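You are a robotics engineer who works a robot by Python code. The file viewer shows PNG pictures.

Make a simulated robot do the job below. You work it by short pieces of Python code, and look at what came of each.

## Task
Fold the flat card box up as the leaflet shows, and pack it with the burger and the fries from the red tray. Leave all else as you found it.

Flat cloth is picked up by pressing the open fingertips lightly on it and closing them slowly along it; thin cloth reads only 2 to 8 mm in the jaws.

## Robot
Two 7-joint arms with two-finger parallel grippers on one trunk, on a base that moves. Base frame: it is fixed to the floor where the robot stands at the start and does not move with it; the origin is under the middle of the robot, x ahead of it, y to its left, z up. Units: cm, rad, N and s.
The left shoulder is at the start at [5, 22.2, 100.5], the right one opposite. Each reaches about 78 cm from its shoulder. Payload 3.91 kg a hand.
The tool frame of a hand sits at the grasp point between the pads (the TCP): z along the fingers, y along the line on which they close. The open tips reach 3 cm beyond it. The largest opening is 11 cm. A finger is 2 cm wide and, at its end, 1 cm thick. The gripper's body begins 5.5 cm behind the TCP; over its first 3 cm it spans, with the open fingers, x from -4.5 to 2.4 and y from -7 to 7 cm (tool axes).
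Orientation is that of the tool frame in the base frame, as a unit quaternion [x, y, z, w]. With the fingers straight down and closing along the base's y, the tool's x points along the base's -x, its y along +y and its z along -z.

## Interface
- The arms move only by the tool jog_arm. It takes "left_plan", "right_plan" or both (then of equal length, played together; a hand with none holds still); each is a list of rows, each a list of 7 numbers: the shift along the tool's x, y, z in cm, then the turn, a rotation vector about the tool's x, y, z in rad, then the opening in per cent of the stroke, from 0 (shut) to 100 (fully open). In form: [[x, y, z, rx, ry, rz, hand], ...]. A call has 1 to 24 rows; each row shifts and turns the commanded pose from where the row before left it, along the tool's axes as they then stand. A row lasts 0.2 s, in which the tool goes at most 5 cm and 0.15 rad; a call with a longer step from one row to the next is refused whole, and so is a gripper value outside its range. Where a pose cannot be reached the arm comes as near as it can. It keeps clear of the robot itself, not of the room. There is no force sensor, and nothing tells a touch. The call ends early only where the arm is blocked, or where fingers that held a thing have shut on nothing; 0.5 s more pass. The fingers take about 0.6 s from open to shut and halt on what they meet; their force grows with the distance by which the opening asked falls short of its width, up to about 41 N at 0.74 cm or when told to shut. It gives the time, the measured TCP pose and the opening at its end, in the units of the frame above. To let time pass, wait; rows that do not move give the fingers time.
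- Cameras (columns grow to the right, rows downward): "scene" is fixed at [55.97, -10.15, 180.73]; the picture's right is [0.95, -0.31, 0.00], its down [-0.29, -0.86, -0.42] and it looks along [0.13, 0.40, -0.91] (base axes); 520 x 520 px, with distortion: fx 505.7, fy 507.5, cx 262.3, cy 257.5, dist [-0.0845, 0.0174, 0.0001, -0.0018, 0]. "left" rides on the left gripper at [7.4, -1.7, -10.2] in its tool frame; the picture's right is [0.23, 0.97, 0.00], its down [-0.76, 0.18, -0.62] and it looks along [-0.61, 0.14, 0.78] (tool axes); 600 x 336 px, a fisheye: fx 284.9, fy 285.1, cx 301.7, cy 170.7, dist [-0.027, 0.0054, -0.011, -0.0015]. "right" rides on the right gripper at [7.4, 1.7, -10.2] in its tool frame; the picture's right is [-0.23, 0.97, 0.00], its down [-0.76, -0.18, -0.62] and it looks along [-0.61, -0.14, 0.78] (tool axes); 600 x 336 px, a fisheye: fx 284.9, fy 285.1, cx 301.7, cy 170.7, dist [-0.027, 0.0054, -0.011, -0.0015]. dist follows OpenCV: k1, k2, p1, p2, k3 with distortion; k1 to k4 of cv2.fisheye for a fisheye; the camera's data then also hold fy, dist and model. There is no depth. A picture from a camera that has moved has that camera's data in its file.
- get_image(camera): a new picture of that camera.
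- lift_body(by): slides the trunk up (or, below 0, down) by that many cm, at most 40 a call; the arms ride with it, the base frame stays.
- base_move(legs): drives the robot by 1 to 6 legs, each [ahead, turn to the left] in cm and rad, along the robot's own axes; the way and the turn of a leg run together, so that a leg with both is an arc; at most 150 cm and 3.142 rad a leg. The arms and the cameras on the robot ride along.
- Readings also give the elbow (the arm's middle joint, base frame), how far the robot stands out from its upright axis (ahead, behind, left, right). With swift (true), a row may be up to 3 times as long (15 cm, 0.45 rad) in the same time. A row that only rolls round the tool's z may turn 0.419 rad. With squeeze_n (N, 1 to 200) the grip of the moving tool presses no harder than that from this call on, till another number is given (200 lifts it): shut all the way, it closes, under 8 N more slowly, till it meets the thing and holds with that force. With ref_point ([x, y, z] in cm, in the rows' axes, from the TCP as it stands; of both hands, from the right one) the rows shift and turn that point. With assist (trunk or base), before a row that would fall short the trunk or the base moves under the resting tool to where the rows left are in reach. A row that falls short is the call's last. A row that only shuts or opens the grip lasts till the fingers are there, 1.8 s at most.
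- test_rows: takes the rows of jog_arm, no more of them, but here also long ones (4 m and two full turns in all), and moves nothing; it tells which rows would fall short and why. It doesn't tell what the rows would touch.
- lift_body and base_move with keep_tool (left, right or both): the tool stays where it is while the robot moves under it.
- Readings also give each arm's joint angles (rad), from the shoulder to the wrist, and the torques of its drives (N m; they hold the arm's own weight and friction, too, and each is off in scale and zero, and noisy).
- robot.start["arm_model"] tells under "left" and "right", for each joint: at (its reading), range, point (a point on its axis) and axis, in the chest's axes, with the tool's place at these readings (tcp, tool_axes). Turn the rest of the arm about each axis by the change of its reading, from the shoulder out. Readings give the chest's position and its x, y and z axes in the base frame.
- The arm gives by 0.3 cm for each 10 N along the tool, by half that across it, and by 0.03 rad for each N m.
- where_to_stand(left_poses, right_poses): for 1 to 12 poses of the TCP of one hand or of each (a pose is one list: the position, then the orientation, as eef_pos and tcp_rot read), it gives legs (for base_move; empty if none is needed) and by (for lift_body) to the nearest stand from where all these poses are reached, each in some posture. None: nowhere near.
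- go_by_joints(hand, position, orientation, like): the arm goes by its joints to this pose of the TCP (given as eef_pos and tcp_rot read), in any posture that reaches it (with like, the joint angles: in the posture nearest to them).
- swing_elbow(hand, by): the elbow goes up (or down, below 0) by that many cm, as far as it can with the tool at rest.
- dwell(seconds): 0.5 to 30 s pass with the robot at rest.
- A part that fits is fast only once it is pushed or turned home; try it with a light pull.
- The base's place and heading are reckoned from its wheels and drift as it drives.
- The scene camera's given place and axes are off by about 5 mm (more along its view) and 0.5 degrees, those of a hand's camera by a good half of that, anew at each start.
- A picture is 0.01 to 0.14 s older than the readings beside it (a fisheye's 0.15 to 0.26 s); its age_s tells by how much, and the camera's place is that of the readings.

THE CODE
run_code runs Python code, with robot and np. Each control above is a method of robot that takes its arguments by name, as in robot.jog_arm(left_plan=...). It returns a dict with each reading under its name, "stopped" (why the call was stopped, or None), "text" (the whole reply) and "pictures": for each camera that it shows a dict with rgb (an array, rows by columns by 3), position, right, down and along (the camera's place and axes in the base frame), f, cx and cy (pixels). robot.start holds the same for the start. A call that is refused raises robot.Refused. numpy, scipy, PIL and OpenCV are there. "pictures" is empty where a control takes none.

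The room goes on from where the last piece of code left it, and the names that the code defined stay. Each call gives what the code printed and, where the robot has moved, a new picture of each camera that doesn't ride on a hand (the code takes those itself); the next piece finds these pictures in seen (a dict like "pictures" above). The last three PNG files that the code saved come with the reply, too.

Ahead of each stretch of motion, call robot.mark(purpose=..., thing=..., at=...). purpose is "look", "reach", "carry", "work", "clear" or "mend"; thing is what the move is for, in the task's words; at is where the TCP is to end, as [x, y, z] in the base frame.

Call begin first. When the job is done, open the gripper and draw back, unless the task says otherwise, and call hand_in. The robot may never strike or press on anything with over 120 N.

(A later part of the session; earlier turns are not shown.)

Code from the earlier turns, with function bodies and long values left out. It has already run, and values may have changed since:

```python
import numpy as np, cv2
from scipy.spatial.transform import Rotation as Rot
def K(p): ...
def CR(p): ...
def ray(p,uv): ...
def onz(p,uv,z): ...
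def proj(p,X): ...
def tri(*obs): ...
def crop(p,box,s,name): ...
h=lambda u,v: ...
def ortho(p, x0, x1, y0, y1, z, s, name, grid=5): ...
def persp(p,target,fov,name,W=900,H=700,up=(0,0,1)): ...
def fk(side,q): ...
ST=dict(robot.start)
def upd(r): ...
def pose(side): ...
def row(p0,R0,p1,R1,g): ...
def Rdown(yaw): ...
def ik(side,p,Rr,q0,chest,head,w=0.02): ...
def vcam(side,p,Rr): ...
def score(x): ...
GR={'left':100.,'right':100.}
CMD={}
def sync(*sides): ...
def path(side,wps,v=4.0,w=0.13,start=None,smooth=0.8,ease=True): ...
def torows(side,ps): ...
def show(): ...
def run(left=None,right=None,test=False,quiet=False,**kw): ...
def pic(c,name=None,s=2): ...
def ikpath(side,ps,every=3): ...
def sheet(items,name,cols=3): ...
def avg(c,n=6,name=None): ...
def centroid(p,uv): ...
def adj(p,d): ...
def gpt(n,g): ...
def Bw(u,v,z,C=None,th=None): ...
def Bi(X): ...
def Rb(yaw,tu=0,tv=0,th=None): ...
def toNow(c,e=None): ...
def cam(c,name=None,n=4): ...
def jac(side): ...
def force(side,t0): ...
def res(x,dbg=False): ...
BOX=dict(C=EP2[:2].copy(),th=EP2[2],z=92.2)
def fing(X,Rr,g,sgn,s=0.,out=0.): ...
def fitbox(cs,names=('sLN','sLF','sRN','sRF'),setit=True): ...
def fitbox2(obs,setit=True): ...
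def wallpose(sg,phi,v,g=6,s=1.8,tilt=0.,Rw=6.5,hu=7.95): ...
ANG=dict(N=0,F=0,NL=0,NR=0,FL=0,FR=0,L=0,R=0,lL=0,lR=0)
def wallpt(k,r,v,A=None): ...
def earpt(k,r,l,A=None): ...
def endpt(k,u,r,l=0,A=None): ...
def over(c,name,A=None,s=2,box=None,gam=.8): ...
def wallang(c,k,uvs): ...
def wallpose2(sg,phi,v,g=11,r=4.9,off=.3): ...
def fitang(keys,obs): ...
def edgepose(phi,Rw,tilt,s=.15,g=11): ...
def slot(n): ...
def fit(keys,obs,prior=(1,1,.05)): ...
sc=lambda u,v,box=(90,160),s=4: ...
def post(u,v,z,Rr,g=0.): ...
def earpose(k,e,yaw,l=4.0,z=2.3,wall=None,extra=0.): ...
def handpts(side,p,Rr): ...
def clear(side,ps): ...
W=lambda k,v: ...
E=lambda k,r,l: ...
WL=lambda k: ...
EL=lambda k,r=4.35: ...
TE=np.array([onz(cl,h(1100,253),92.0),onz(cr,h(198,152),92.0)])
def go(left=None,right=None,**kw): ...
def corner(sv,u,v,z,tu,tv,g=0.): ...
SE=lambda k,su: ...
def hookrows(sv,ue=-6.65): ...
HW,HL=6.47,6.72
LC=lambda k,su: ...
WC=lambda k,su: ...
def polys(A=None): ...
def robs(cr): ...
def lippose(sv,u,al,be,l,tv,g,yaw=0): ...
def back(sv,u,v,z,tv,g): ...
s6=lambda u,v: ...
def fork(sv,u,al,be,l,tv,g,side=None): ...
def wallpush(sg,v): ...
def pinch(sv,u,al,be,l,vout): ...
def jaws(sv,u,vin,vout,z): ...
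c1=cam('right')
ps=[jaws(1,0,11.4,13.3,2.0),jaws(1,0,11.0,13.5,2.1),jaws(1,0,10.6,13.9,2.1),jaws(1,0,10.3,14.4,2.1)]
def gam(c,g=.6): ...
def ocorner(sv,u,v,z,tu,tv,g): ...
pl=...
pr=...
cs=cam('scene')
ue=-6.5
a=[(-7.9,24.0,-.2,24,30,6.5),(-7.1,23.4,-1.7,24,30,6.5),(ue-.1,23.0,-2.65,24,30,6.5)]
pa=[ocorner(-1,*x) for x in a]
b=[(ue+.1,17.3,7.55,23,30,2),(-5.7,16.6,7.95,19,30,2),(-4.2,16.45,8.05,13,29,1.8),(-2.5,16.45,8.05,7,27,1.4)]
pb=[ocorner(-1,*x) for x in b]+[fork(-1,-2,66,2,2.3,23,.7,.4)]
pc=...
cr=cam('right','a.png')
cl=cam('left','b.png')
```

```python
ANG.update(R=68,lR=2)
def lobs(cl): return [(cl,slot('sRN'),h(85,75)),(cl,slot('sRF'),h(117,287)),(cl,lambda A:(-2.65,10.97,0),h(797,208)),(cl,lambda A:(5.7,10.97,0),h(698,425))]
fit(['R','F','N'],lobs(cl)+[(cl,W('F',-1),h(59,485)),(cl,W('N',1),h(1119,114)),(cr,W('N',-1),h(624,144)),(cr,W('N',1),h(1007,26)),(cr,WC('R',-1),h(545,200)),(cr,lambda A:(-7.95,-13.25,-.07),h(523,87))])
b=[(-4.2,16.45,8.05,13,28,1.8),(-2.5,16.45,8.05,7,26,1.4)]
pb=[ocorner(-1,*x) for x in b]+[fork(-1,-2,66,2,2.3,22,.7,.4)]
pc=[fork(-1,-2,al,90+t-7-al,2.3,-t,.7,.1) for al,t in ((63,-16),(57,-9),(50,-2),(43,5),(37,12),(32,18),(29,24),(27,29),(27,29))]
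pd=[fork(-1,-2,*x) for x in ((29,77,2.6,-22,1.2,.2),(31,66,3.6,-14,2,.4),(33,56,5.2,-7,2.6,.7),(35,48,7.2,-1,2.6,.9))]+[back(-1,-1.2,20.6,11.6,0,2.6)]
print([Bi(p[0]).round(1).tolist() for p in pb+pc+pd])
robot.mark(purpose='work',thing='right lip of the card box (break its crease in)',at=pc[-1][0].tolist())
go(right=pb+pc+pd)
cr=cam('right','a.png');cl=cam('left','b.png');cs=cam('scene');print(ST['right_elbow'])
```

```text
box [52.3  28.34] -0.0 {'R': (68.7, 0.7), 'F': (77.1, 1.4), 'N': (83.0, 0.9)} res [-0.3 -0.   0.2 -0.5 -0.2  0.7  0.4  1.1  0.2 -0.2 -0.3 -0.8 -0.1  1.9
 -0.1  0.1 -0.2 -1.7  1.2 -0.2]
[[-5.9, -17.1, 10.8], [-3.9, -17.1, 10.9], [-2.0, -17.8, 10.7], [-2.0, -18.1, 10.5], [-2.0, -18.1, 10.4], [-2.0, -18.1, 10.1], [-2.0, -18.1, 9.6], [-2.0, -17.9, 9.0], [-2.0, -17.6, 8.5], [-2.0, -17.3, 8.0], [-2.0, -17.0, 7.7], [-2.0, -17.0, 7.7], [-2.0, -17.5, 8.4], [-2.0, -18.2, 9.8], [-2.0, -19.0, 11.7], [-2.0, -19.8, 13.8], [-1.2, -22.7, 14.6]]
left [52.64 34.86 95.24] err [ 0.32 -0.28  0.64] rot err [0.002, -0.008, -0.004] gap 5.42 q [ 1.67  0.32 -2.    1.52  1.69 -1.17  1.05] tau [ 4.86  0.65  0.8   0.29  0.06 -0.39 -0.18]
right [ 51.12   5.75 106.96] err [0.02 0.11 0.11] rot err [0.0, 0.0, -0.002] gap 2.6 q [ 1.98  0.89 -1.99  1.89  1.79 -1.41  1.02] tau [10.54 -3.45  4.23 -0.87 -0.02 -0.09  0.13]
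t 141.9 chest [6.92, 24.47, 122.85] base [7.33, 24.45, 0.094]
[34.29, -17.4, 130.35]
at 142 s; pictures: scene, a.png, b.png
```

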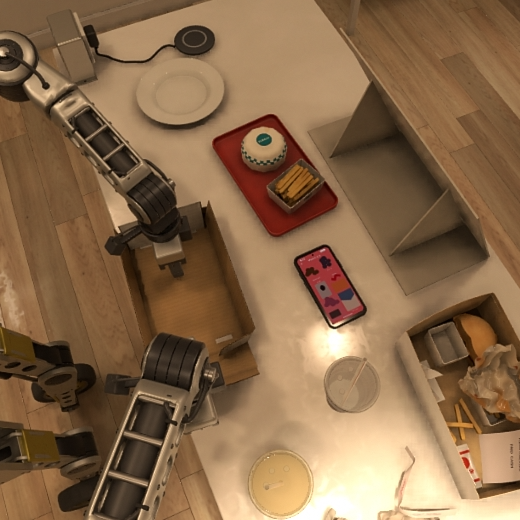

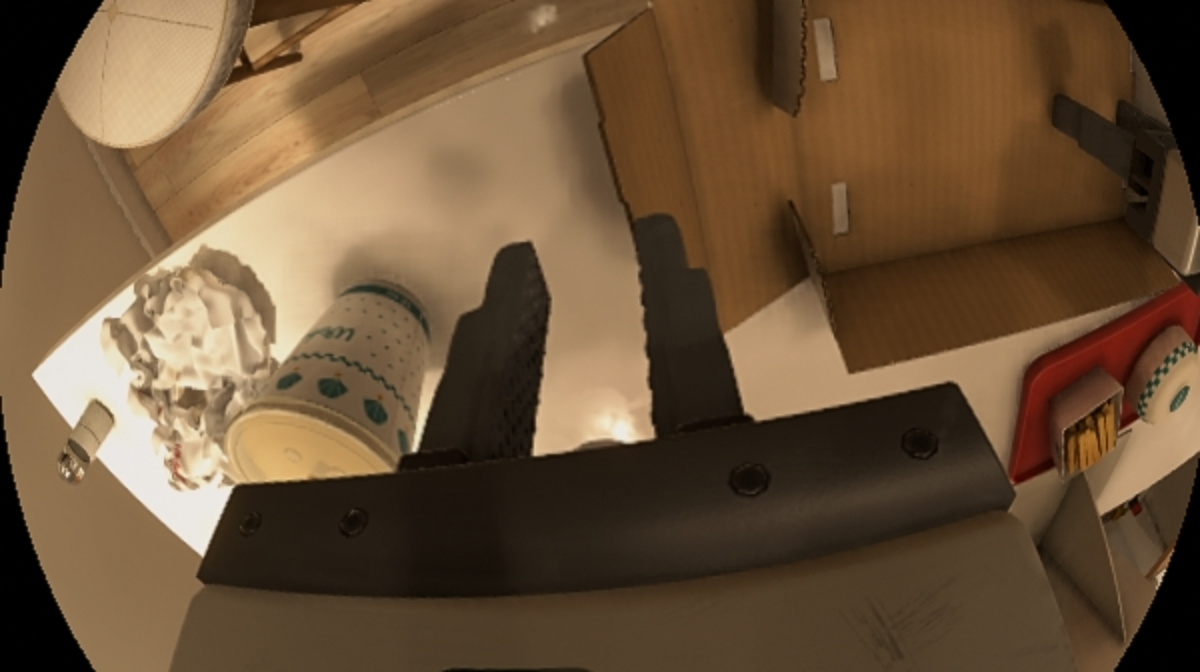

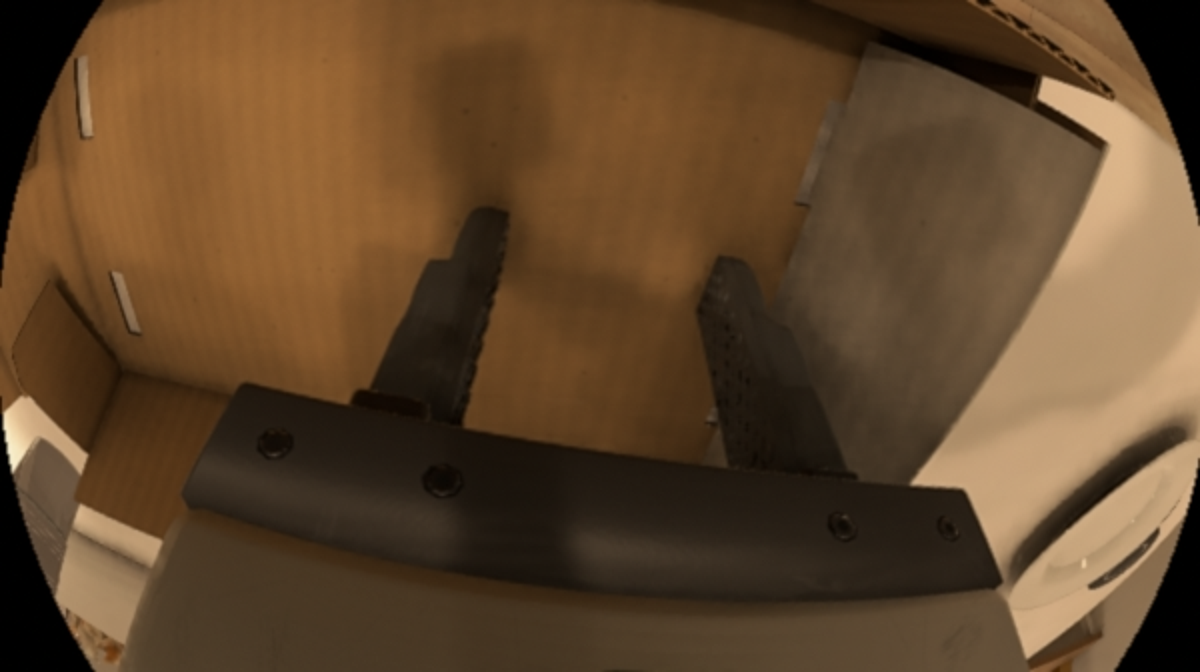

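```python
ANG.update(R=35,lR=40);BOX['th']=.07
def lobs(cl): return [(cl,slot('sRN'),h(84,97)),(cl,slot('sRF'),h(125,303)),(cl,lambda A:(-2.65,10.97,0),h(795,203))]
fit(['R','lR','F','N','FR','NR'],lobs(cl)+[(cl,W('F',-1),h(74,497)),(cl,W('N',1),h(1112,98)),(cl,E('FR',.3,5.85),h(51,279)),(cr,slot('sRN'),centroid(cr,h(825,49))),(cr,slot('sRF'),centroid(cr,h(840,208))),(cr,W('F',-1),h(848,373)),(cr,LC('R',-1),h(584,57)),(cr,WC('R',-1),h(651,4)),(cr,E('NR',3.6,5.85),h(795,115)),(cr,E('FR',.3,5.85),h(789,201)),(cs,LC('R',1),(259,373.5))],prior=(2,2,.2))
print('apex',endpt('R',0,HW),'end',endpt('R',0,HW,HL),'hand',Bi(pose('right')[0]),Bi(pose('left')[0]));over(cr,'a.png')
```

```text
box [52.82 28.36] 0.037 {'R': (29.4, 1.7), 'lR': (39.1, 2.1), 'F': (78.0, 0.8), 'N': (84.0, 0.7), 'FR': (77.2, 1.0), 'NR': (77.2, 1.0)} res [-0.2 -0.3  0.6 -0.5 -0.1  0.1 -0.5  0.3 -0.2 -0.1  0.2  0.6 -0.1 -0.1
 -0.2  1.3  0.6 -0.7  0.1  0.1 -0.  -0.9 -0.   0.3  0.   0.2 -0.2  0.2]
apex [  0.   -18.89   3.1 ] end [  0.   -21.35   9.36] hand [ -2.54 -22.53  14.76] [0.06 6.51 3.04]
at 142 s; pictures: a.png
```

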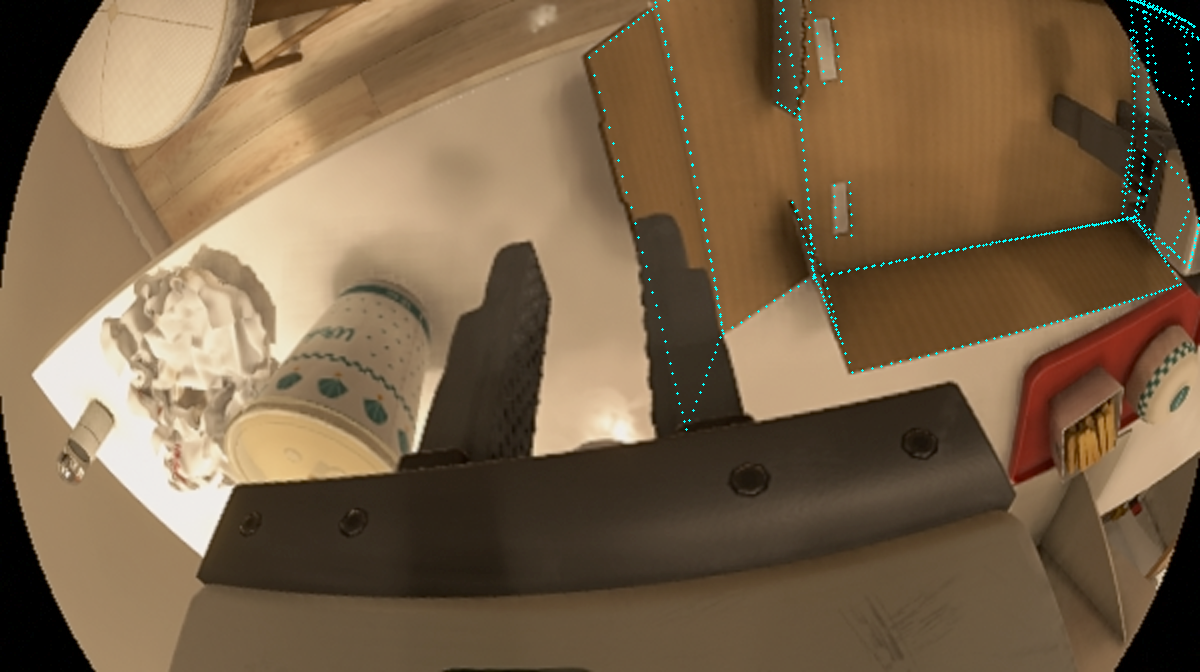

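```python
def endpush(sv,al,be,g):
    e=endpt('L',0,HW,HL,{'L':al,'lL':be});return back(sv,0,e[1]+.28,e[2]-1.1,0,g)
ps=[back(-1,-1.3,22.1,10.8,0,1.8),back(-1,-.3,22.4,9.2,0,1.5),back(-1,0,22.1,8.2,0,1.5),endpush(-1,32,39,1.9),endpush(-1,39,39,2.6),endpush(-1,46,41,3.3)]
ps+=[lippose(-1,0,al,be,l,0,g) for al,be,l,g in ((53,43,5.6,4),(60,47,5.6,4.5),(68,52,5.6,5),(75,58,5.6,5.6),(80,66,5.6,5.6),(83,77,5.6,5.6),(84,89,5.6,5.7))]
print([Bi(p[0]).round(1).tolist() for p in ps]);clear('right',ps)
robot.mark(purpose='work',thing='right lip of the card box (roll it in, tabs into the slots)',at=Bw(0,-12.7,5).tolist())
go(right=ps)
ANG.update(R=84,lR=89)
cl=cam('left','b.png');cr=cam('right');over(cr,'a.png');cs=cam('scene')
```

```text
[[-1.3, -23.8, 13.8], [-0.3, -24.0, 12.2], [0.0, -23.6, 11.2], [-0.0, -23.0, 11.7], [-0.0, -22.1, 12.5], [0.0, -20.8, 13.2], [0.0, -19.5, 13.7], [0.0, -18.0, 14.0], [-0.0, -16.3, 13.9], [0.0, -14.8, 13.4], [-0.0, -13.4, 12.6], [0.0, -12.4, 11.4], [-0.0, -12.0, 10.2]]
{'clear': 10.2, 'cstraw': 11.6, 'yellow': 5.5, 'ystraw': 5.0}
left [52.63 34.87 95.24] err [ 0.31 -0.27  0.64] rot err [0.002, -0.008, -0.004] gap 5.42 q [ 1.67  0.32 -2.    1.52  1.69 -1.17  1.05] tau [ 4.77  0.77  0.83  0.27  0.08 -0.37 -0.11]
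right [ 53.24  16.3  102.33] err [-0.03 -0.03 -0.07] rot err [0.002, -0.002, 0.001] gap 5.61 q [ 1.82  0.55 -1.95  1.7   1.75 -1.3   1.15] tau [12.73 -0.93  4.18 -0.69  0.01  0.05  0.05]
t 144.9 chest [6.91, 24.47, 122.89] base [7.33, 24.45, 0.094]
at 145 s; pictures: scene, b.png, a.png
```

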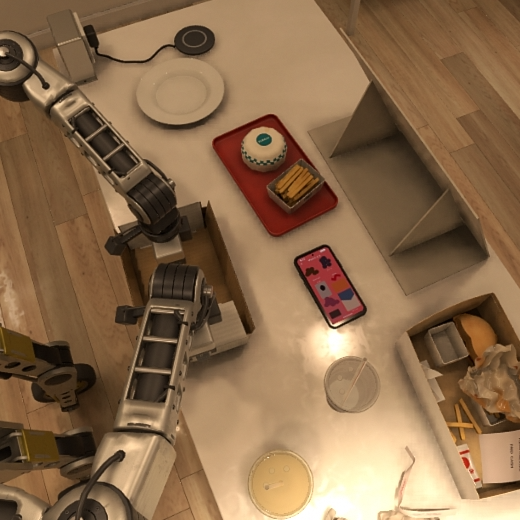

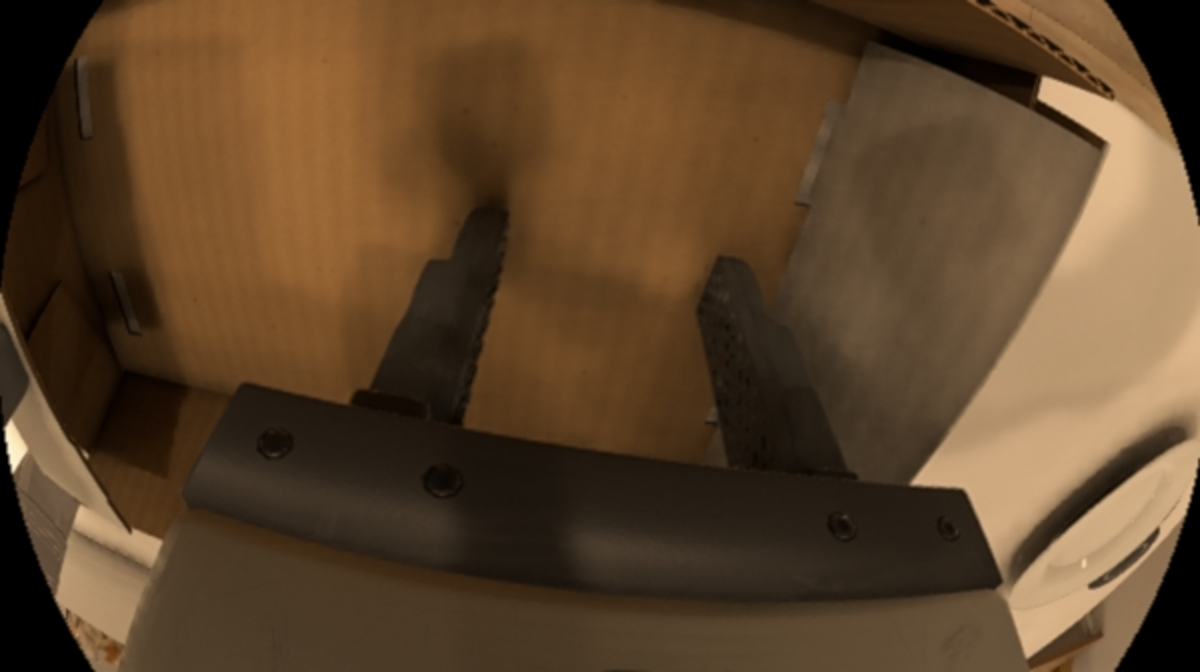

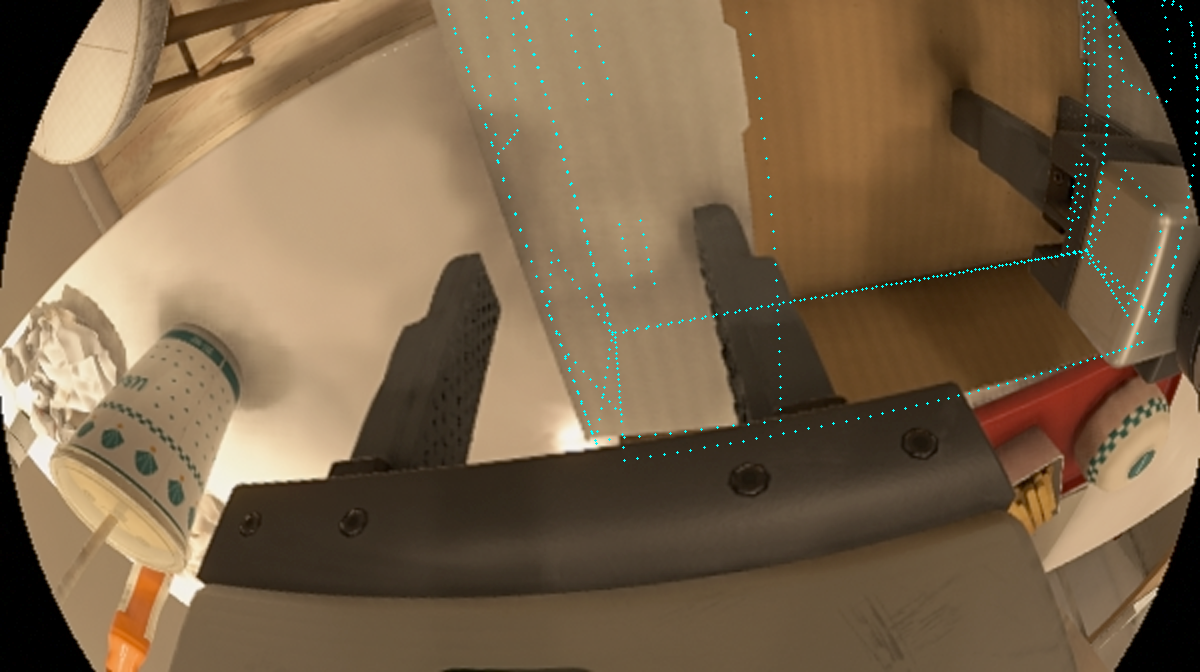

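```python
ps=[pinch(-1,0,*x) for x in ((83,97,5.1,15.1),(83,109,5.05,15.0),(83,123,5.0,14.8),(83,136,4.9,14.5),(83,146,4.8,14.3),(84,153,4.7,14.1),(86,159,4.6,13.85),(88,162,4.55,13.6),(90,163.5,4.5,13.38),(90,163.5,4.5,13.38),(90,163.5,4.5,13.38))]
print([(Bi(p[0]).round(1).tolist(),round(p[2]*.11,1)) for p in ps])
go(right=ps,squeeze_n=15);print(force('right',np.array([12.5,-.5,4.0,-.7,0,0,.05])))
ANG.update(R=88,lR=163)
cl=cam('left');cr=cam('right');over(cr,'a.png');cs=cam('scene');sheet([(gam(cl),(0,0,200,300),4)],'b.png',1)
```

```text
[([0.0, -12.0, 9.5], np.float64(6.2)), ([0.0, -12.0, 8.4], np.float64(5.9)), ([-0.0, -12.1, 7.3], np.float64(5.3)), ([0.0, -12.3, 6.4], np.float64(4.3)), ([-0.0, -12.5, 5.8], np.float64(3.5)), ([-0.0, -12.7, 5.5], np.float64(2.8)), ([0.0, -12.7, 5.3], np.float64(2.2)), ([0.0, -12.7, 5.2], np.float64(1.8)), ([0.0, -12.6, 5.1], np.float64(1.5)), ([0.0, -12.6, 5.1], np.float64(1.5)), ([0.0, -12.6, 5.1], np.float64(1.5))]
left [52.63 34.88 95.24] err [ 0.31 -0.26  0.64] rot err [-0.0, -0.006, -0.004] gap 5.48 q [ 1.67  0.32 -2.    1.52  1.69 -1.17  1.05] tau [ 4.89  0.11  0.91  0.19  0.07 -0.26 -0.09]
right [53.22 15.6  97.4 ] err [-0.07 -0.15  0.08] rot err [0.004, 0.002, -0.001] gap 1.59 q [ 1.74  0.54 -2.01  1.69  1.68 -1.21  1.15] tau [13.42 -2.48  4.86  0.13  0.25  0.38  0.07]
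t 149.0 chest [6.92, 24.45, 122.87] base [7.33, 24.44, 0.094]
[-1.28  3.71  1.79]
at 149 s; pictures: scene, a.png, b.png
```

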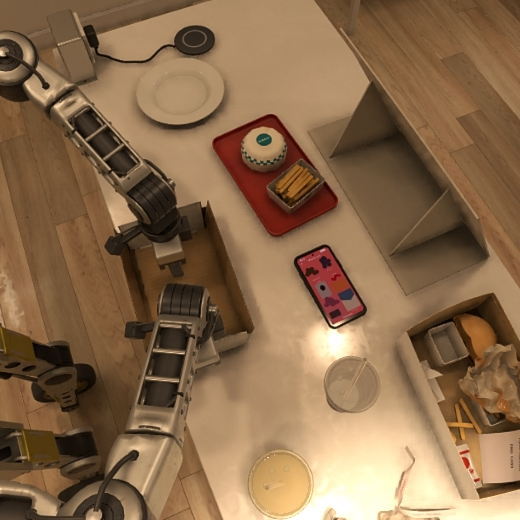

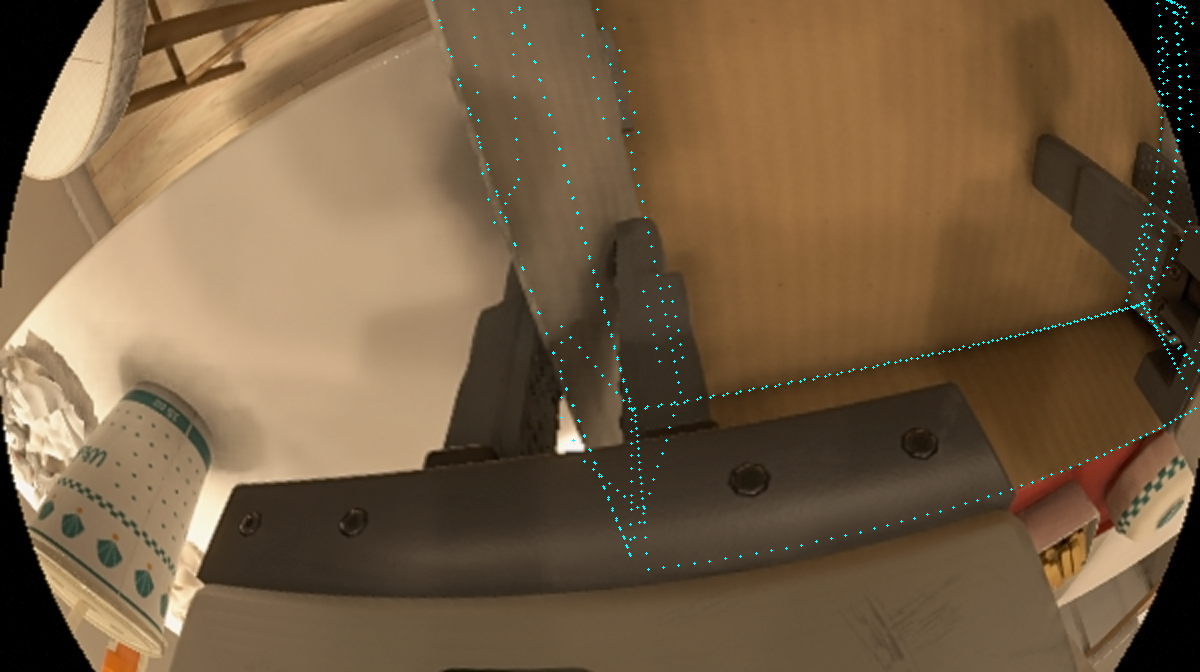

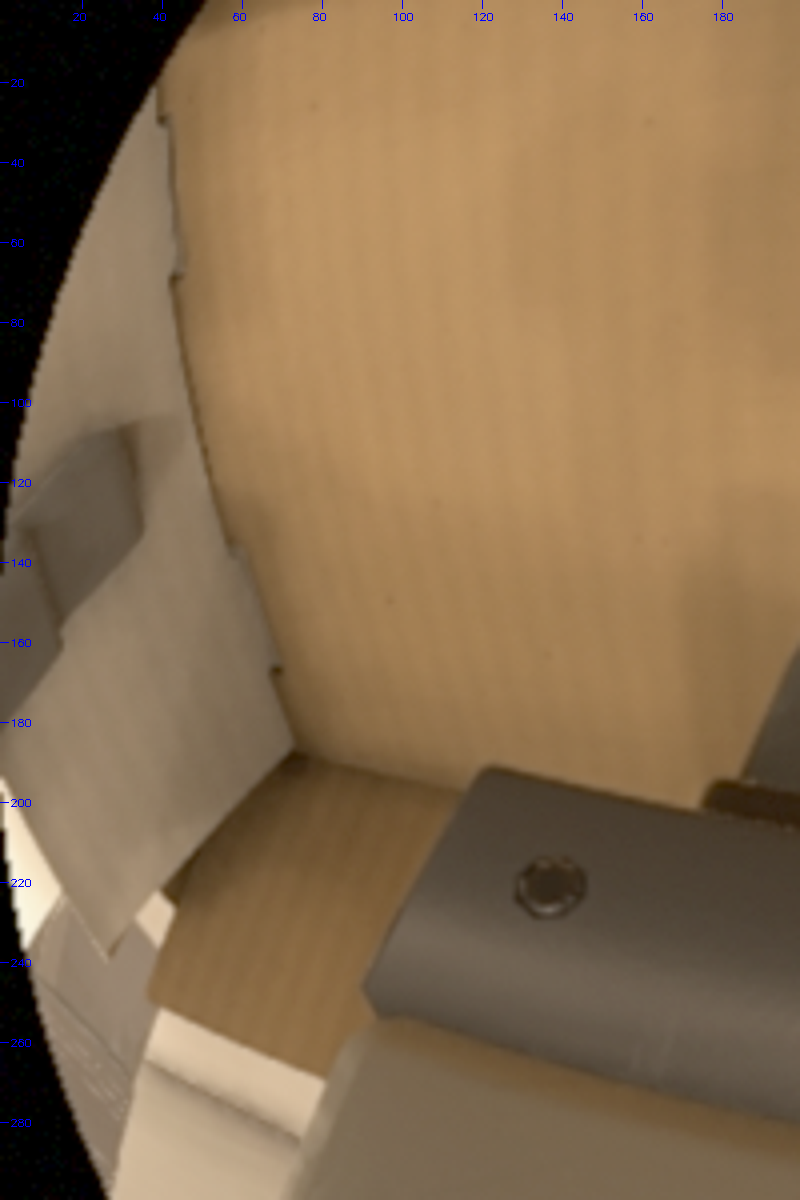

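```python
t0=np.array([12.5,-.5,4.0,-.7,0,0,.05])
go(right=[jaws(-1,0,11.8,13.25,1.9),jaws(-1,0,11.8,13.25,1.85)]);print(force('right',t0));c1=cam('left')
go(right=[jaws(-1,0,12.1,13.55,2.1),jaws(-1,0,12.25,13.7,2.25)]);print(force('right',t0));c2=cam('left')
go(right=[jaws(-1,0,11.6,13.7,2.15),jaws(-1,0,11.1,14.1,2.2),jaws(-1,0,10.8,14.4,2.3)],squeeze_n=200)
cl=cam('left');cr=cam('right');over(cr,'a.png');sheet([(gam(c),(0,10,110,270),4) for c in (c1,c2,cl)],'b.png',3)
```

```text
left [52.63 34.88 95.24] err [ 0.31 -0.26  0.64] rot err [-0.0, -0.008, -0.004] gap 5.48 q [ 1.67  0.32 -2.    1.52  1.69 -1.17  1.05] tau [ 4.94  0.07  1.08  0.61  0.26 -0.29 -0.08]
right [53.22 15.58 97.36] err [-0.07 -0.26  0.31] rot err [0.006, 0.0, 0.003] gap 1.51 q [ 1.74  0.54 -2.01  1.68  1.68 -1.21  1.15] tau [11.44 -2.69  4.43  0.27  0.25  1.11  0.1 ]
t 149.9 chest [6.87, 24.43, 122.87] base [7.33, 24.44, 0.094]
[-0.07  5.79 -3.37]
STOPPED time_s: 151.6
left_eef_pos: [52.7, 34.95, 95.17]
left_tcp_rot: [0.007, 1.0, 0.0, 0.004]
left_finger_gap: 5.48
left_joint angles: [1.672, 0.319, -2.004, 1.518, 1.689, -1.175, 1.051]
left_joint torques: [8.33, -0.42, 3.54, -0.49, 0.01, 0.08, -0.02]
left_elbow: [37.97, 57.28, 124.86]
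right_eef_pos: [53.22, 15.46, 97.64]
right_tcp_rot: [-0.018, 1.0, 0.002, 0.0]
right_finger_gap: 1.5
right_joint angles: [1.74, 0.557, -2.005, 1.695, 1.681, -1.21, 1.143]
right_joint torques: [12.58, -1.3, 4.42, -0.56, -0.01, -0.03, 0.12]
right_elbow: [41.0, -9.46, 126.32]
right joints allow a turn about the tool's z of: [1.92, -4.014]
trunk travel left (down, up): [-47.1, 1.1]
robot x, y, heading: [7.33, 24.45, 0.094]
stands out: [51.1, 29.3, 36.8, 43.5]
chest position: [6.93, 24.38, 122.93]
chest axes: [[0.9957, 0.0925, 0.0003], [-0.0925, 0.9957, 0.0], [-0.0003, -0.0001, 1.0]]
stopped in row 2 (right hand): the held thing left the tool; the commanded pose is now the measured one
left [52.7  34.95 95.17] err [ 0.38 -0.19  0.57] rot err [-0.0, -0.008, -0.004] gap 5.48 q [ 1.67  0.32 -2.    1.52  1.69 -1.18  1.05] tau [ 8.33 -0.42  3.54 -0.49  0.01  0.08 -0.02]
right [53.22 15.46 97.64] err [-0.08  0.07  0.19] rot err [-0.004, -0.0, 0.001] gap 1.5 q [ 1.74  0.56 -2.    1.7   1.68 -1.21  1.14] tau [12.58 -1.3   4.42 -0.56 -0.01 -0.03  0.12]
t 151.6 chest [6.93, 24.38, 122.93] base [7.33, 24.45, 0.094]
Traceback (most recent call last):
  File "code82", line 4, in <module>
    go(right=[jaws(-1,0,12.1,13.55,2.1),jaws(-1,0,12.25,13.7,2.25)]);print(force('right',t0));c2=cam('left')
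    ~~^^^^^^^^^^^^^^^^^^^^^^^^^^^^^^^^^^^^^^^^^^^^^^^^^^^^^^^^^^^^^^
  File "code55", line 8, in go
    return run(left=left,right=right,**kw)
  File "code9", line 41, in run
    print('STOPPED',r['text']);show();raise RuntimeError('stopped')
                                      ^^^^^^^^^^^^^^^^^^^^^^^^^^^^^
RuntimeError: stopped
at 152 s; pictures: scene
```

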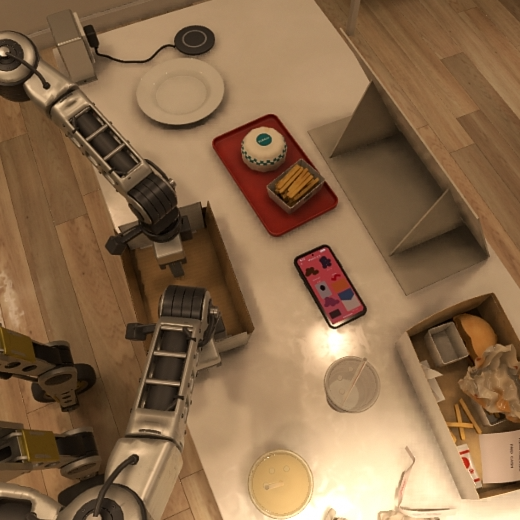

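```python
sync();c2=cam('left')
pl=[(CMD['left'][0]+[0,0,-.55],CMD['left'][1],GR['left'])]
go(left=pl,right=[jaws(-1,0,12.15,14.0,2.4),jaws(-1,0,12.5,14.4,2.4)]);print(force('right',t0));c2=cam('left')
go(right=[jaws(-1,0,11.7,14.4,2.5),jaws(-1,0,11.2,14.4,2.8)],squeeze_n=200)
cl=cam('left');cr=cam('right');over(cr,'a.png');sheet([(gam(c),(0,10,110,270),4) for c in (c1,c2,cl)],'b.png',3)
```

```text
left [52.67 34.96 95.16] err [-0.03  0.01  0.54] rot err [0.002, -0.0, -0.0] gap 5.48 q [ 1.67  0.32 -2.    1.52  1.69 -1.18  1.05] tau [ 6.29 -0.4   1.94 -0.56 -0.12  0.23  0.01]
right [53.26 15.06 97.55] err [-0.06  0.14 -0.05] rot err [-0.006, -0.0, -0.003] gap 1.86 q [ 1.74  0.57 -2.    1.7   1.68 -1.21  1.13] tau [13.46  0.94  2.94 -1.23 -0.27 -1.21  0.  ]
t 152.4 chest [6.81, 24.55, 122.94] base [7.33, 24.46, 0.094]
[-0.94 -5.37  2.77]
left [52.67 34.95 95.16] err [-0.03  0.    0.54] rot err [0.0, 0.0, 0.0] gap 5.48 q [ 1.67  0.32 -2.    1.52  1.69 -1.18  1.05] tau [ 6.02 -0.81  2.25 -0.51 -0.11  0.55  0.02]
right [53.26 15.43 97.87] err [-0.04 -0.14 -0.13] rot err [0.002, 0.0, -0.001] gap 3.17 q [ 1.74  0.55 -2.    1.69  1.68 -1.22  1.14] tau [13.53 -0.49  4.42 -0.19  0.04 -0.04  0.1 ]
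t 153.2 chest [6.82, 24.43, 123.03] base [7.33, 24.44, 0.094]
at 153 s; pictures: scene, a.png, b.png
```

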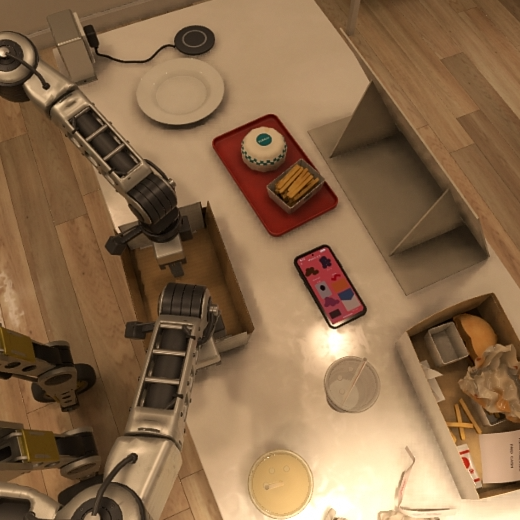

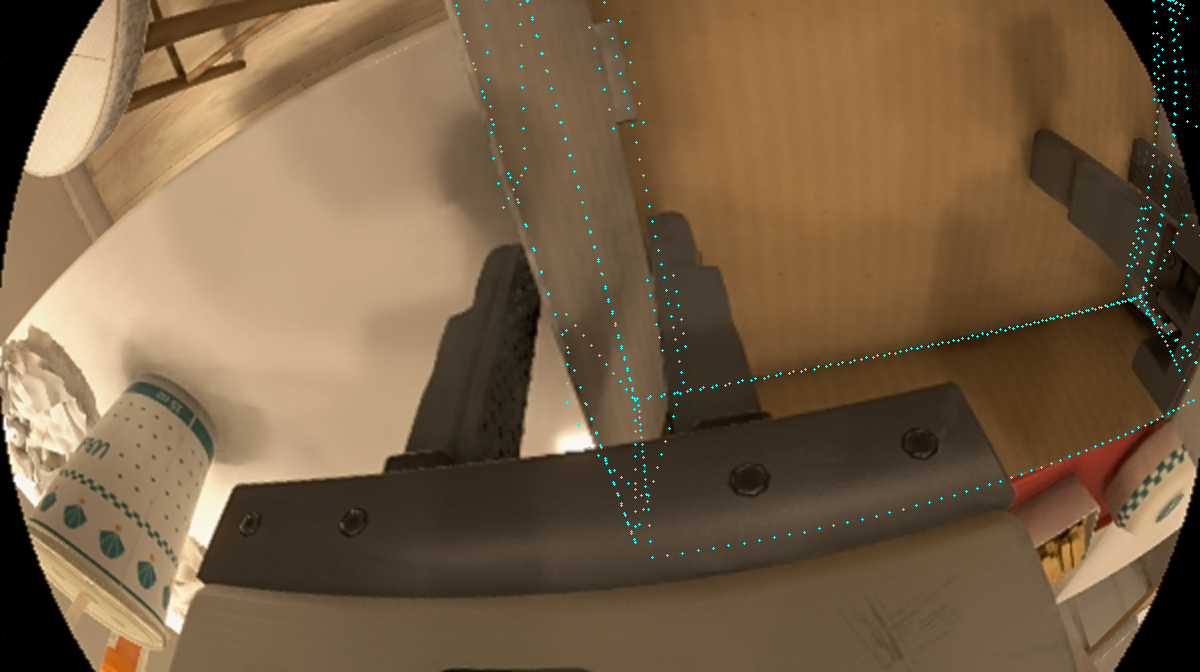

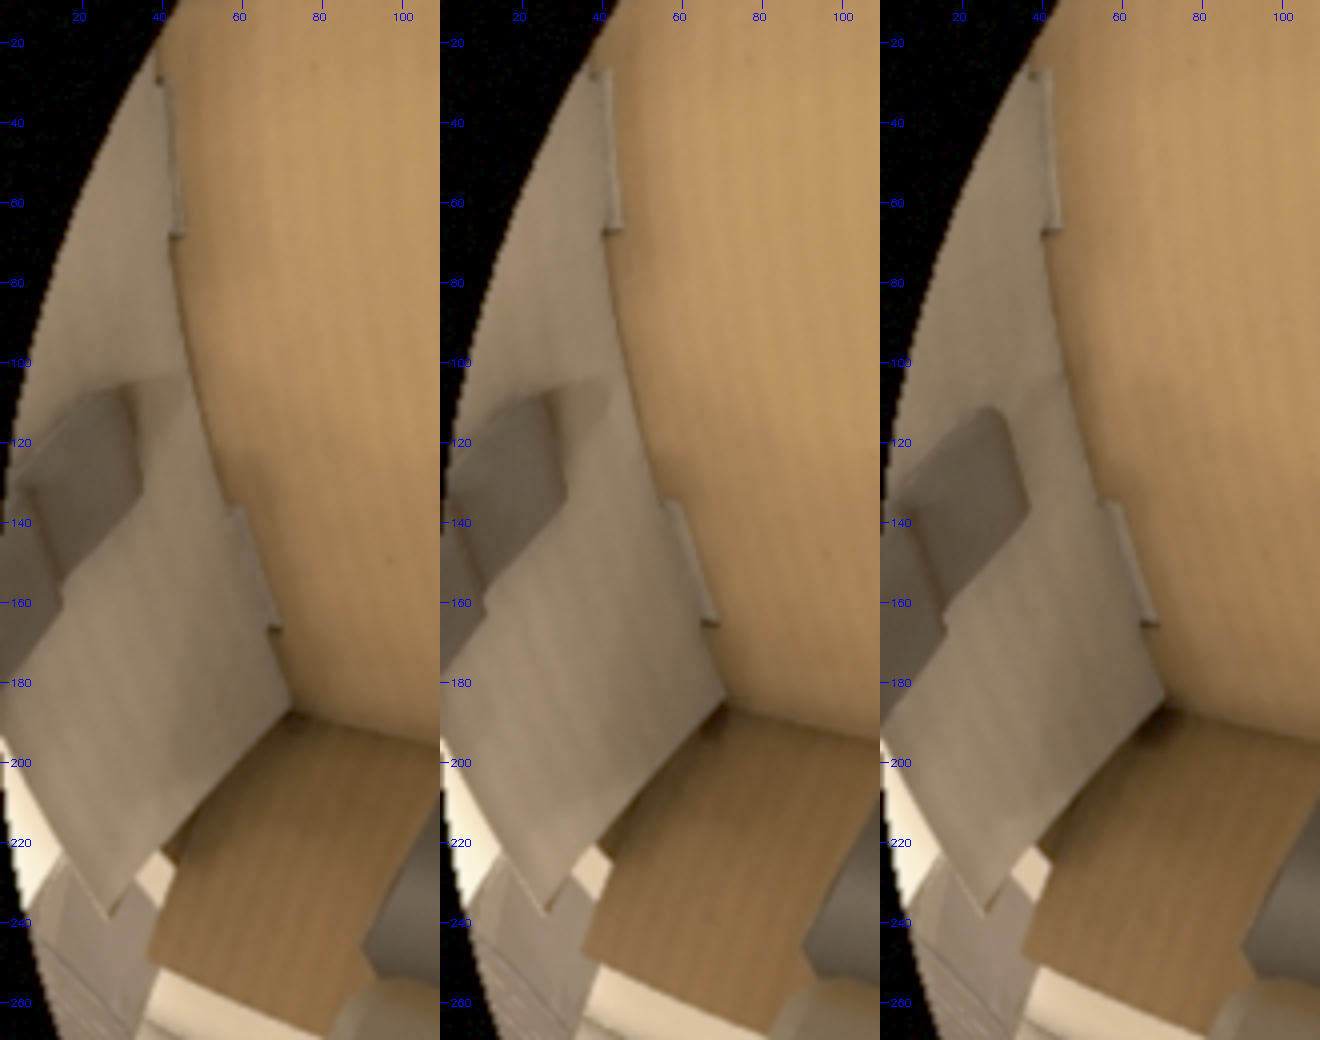

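```python
Rz=Rb(0)
ps=path('right',[post(0,-12.9,7.7,Rz,3),post(10.8,-8,7.7,Rz,0),post(11.4,-8,4.6,Rz,0)],v=3,smooth=.5)+[post(u,-8,4.6,Rz) for u in (10.2,9.3,8.8,8.7,8.7)]
robot.mark(purpose='work',thing='far long wall of the card box (press it upright)',at=ps[-1][0].tolist())
go(right=ps);print(force('right',t0));c1=cam('left')
go(right=[post(u,-8,z,Rz) for u,z in ((9.1,4.6),(9.7,4.7),(10.5,5.2),(10.9,7.7))])
cl=cam('left');cr=cam('right');over(cr,'a.png');sheet([(gam(c),(0,100,140,290),4) for c in (c1,cl)],'b.png',2)
```

```text
left [52.52 34.89 95.23] err [-0.18 -0.06  0.61] rot err [0.004, 0.002, 0.006] gap 5.46 q [ 1.67  0.32 -2.    1.52  1.69 -1.18  1.05] tau [ 6.24  0.33  1.85 -0.97 -0.31  0.3   0.17]
right [61.96 20.67 99.94] err [ 0.15 -0.01  0.09] rot err [0.0, 0.0, -0.001] gap 0.0 q [ 1.68  0.27 -1.93  1.15  1.81 -1.32  0.89] tau [14.42 -1.02  3.77  0.08  0.42 -0.28  0.09]
t 156.2 chest [6.88, 24.41, 122.87] base [7.33, 24.45, 0.094]
[-3.55 -0.99  4.4 ]
left [52.52 34.89 95.24] err [-0.18 -0.06  0.62] rot err [0.004, -0.0, 0.006] gap 5.46 q [ 1.67  0.32 -2.    1.52  1.69 -1.17  1.05] tau [ 6.27  0.49  1.91 -0.83 -0.24  0.24  0.15]
right [ 64.16  20.67 102.85] err [ 0.15 -0.09 -0.1 ] rot err [-0.002, 0.004, 0.001] gap 0.0 q [ 1.7   0.22 -1.88  0.99  1.83 -1.41  0.79] tau [15.68 -0.01  3.53 -1.13 -0.01  0.07  0.03]
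t 158.2 chest [6.87, 24.41, 122.87] base [7.33, 24.45, 0.094]
at 158 s; pictures: scene, a.png, b.png
```

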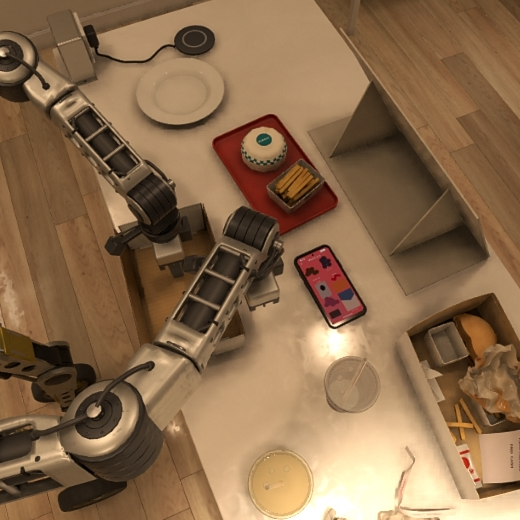

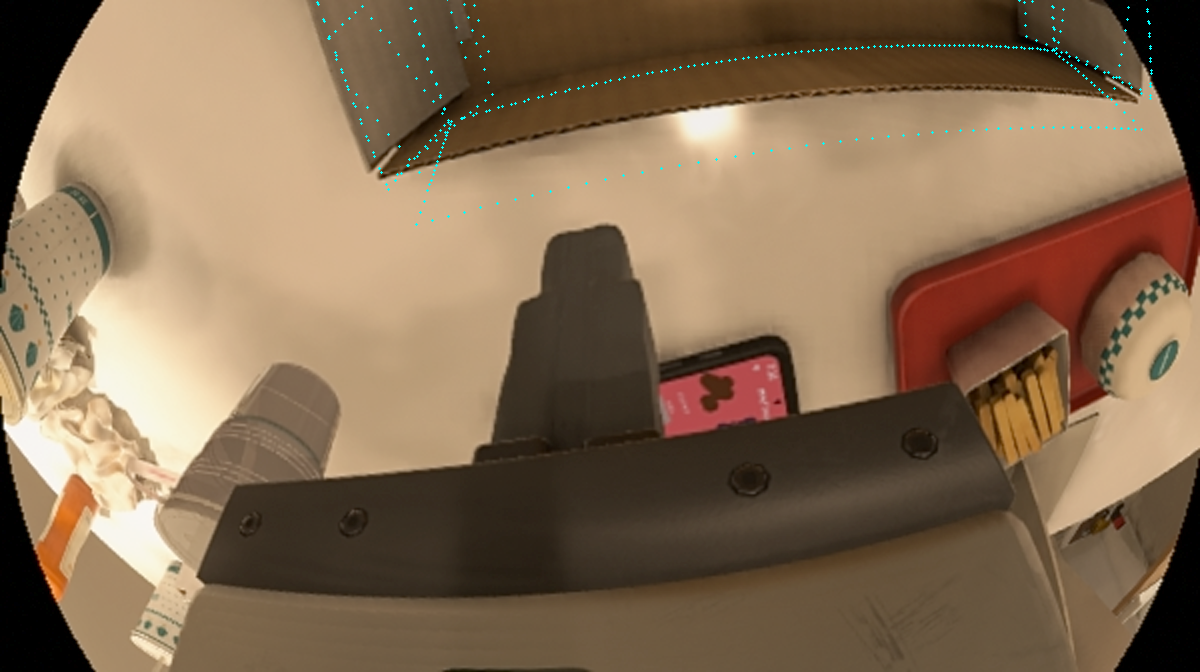

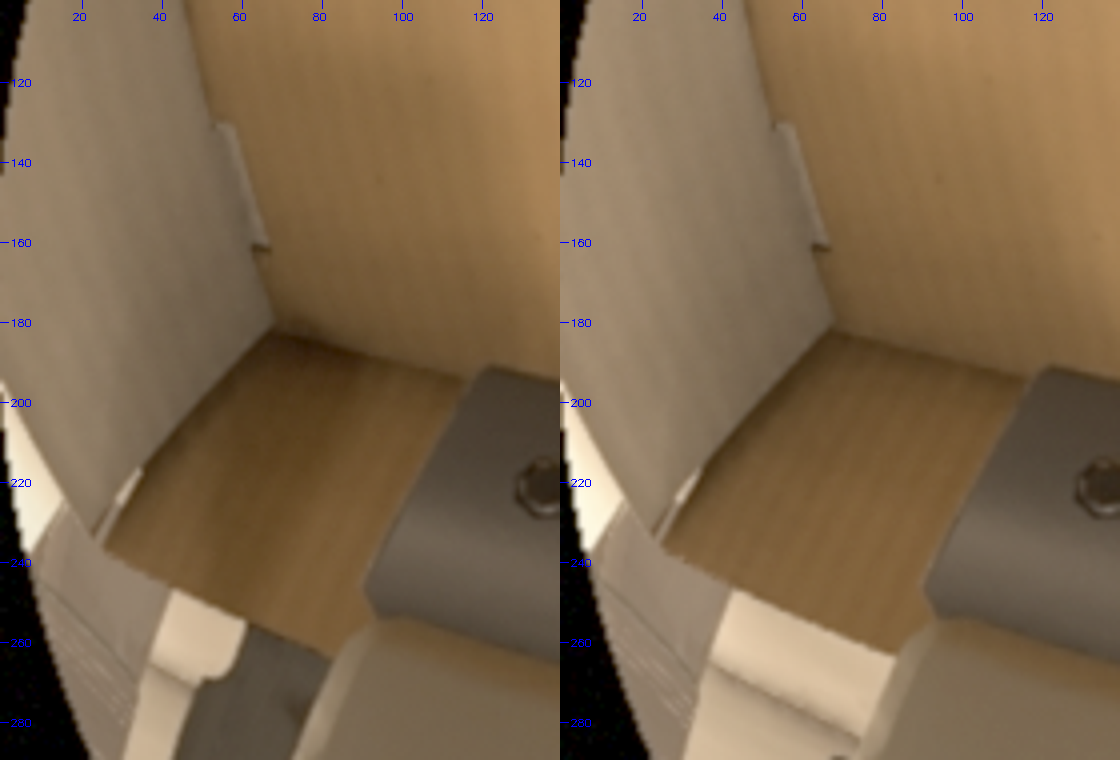

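```python
ANG.update(F=88)
fit(['F','R','L'],[(cr,W('F',-1),h(379,177)),(cr,W('F',1),h(1139,100)),(cr,WC('R',1),h(370,169)),(cr,lambda A:(7.38,-11.4,0),h(468,87)),(cr,lambda A:(7.38,11.4,0),h(1017,34)),(cl,lambda A:(2.65,-10.97,0),(58,130.5)),(cl,lambda A:(5.7,-10.97,0),(67,162)),(cl,W('F',-1),(25.5,236))])
Rz=CMD['right'][1]
ps=path('right',[post(6,-10.3,7.9,Rz),post(-10.6,-10.3,7.9,Rz),post(-11,-9.5,4.6,Rz)],v=3.6,smooth=.5)+[post(u,-9.5,4.6,Rz) for u in (-9.9,-9.2,-8.8,-8.65,-8.65)]
robot.mark(purpose='work',thing='near long wall of the card box (press it upright)',at=ps[-1][0].tolist())
go(right=ps);print(force('right',t0));c1=cam('left')
C0,th0=BOX['C'].copy(),BOX['th'];C1,th1=np.array([56.6,28.9]),.095
def ride(side,t,dz=0):
    p,Rr=CMD[side];Q=Rot.from_euler('z',(th1-th0)*t)
    return (Q.apply(p-[*C0,0])+[*(C0+(C1-C0)*t),dz],Q*Rr,GR[side])
ts=[.04,.14,.28,.43,.58,.73,.87,.96,1]
pl=[ride('left',t,.28) for t in ts];pr=[ride('right',t) for t in ts]
robot.mark(purpose='work',thing='card box (push it back onto the counter)',at=pr[-1][0].tolist())
go(left=pl,right=pr);BOX.update(C=C1,th=th1);ANG['N']=89
cl=cam('left','b.png');cr=cam('right');over(cr,'a.png');cs=cam('scene')
```

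```text
box [52.48 28.1 ] 0.0139 {'F': (88.1, 0.7), 'R': (90.0, 1.0), 'L': (109.9, nan)} res [-0.9  0.2 -0.6  0.5  0.2  0.8  1.7 -1.8  0.4 -0.6 -0.6 -0.3  0.4  0.8
 -0.2 -0.4]
left [52.56 34.91 95.24] err [-0.14 -0.04  0.62] rot err [-0.0, -0.002, 0.0] gap 5.45 q [ 1.67  0.32 -2.    1.52  1.69 -1.18  1.05] tau [ 6.23  0.05  1.85 -0.15 -0.08  0.12 -0.02]
right [43.95 18.25 99.89] err [-0.01 -0.23  0.04] rot err [-0.0, 0.008, -0.001] gap 0.0 q [ 1.83  0.54 -2.    2.04  1.65 -1.21  1.49] tau [12.03 -1.23  4.56 -1.39 -0.4   0.24  0.01]
t 161.1 chest [6.81, 24.5, 122.83] base [7.33, 24.45, 0.094]
[ 1.97  3.44 -2.63]
left [56.12 35.76 95.24] err [-0.14  0.01  0.34] rot err [0.0, 0.006, -0.003] gap 5.45 q [ 1.63  0.28 -1.97  1.34  1.73 -1.21  0.99] tau [ 8.25  0.84  2.77 -1.32 -0.55  0.41 -0.01]
right [48.98 18.46 99.77] err [ 0.09 -0.16 -0.08] rot err [0.002, 0.0, 0.002] gap 0.0 q [ 1.79  0.52 -1.97  1.84  1.68 -1.24  1.24] tau [13.05 -0.37  4.3  -0.46 -0.07 -0.04  0.02]
t 163.4 chest [6.83, 24.53, 122.83] base [7.33, 24.45, 0.094]
at 163 s; pictures: scene, b.png, a.png
```

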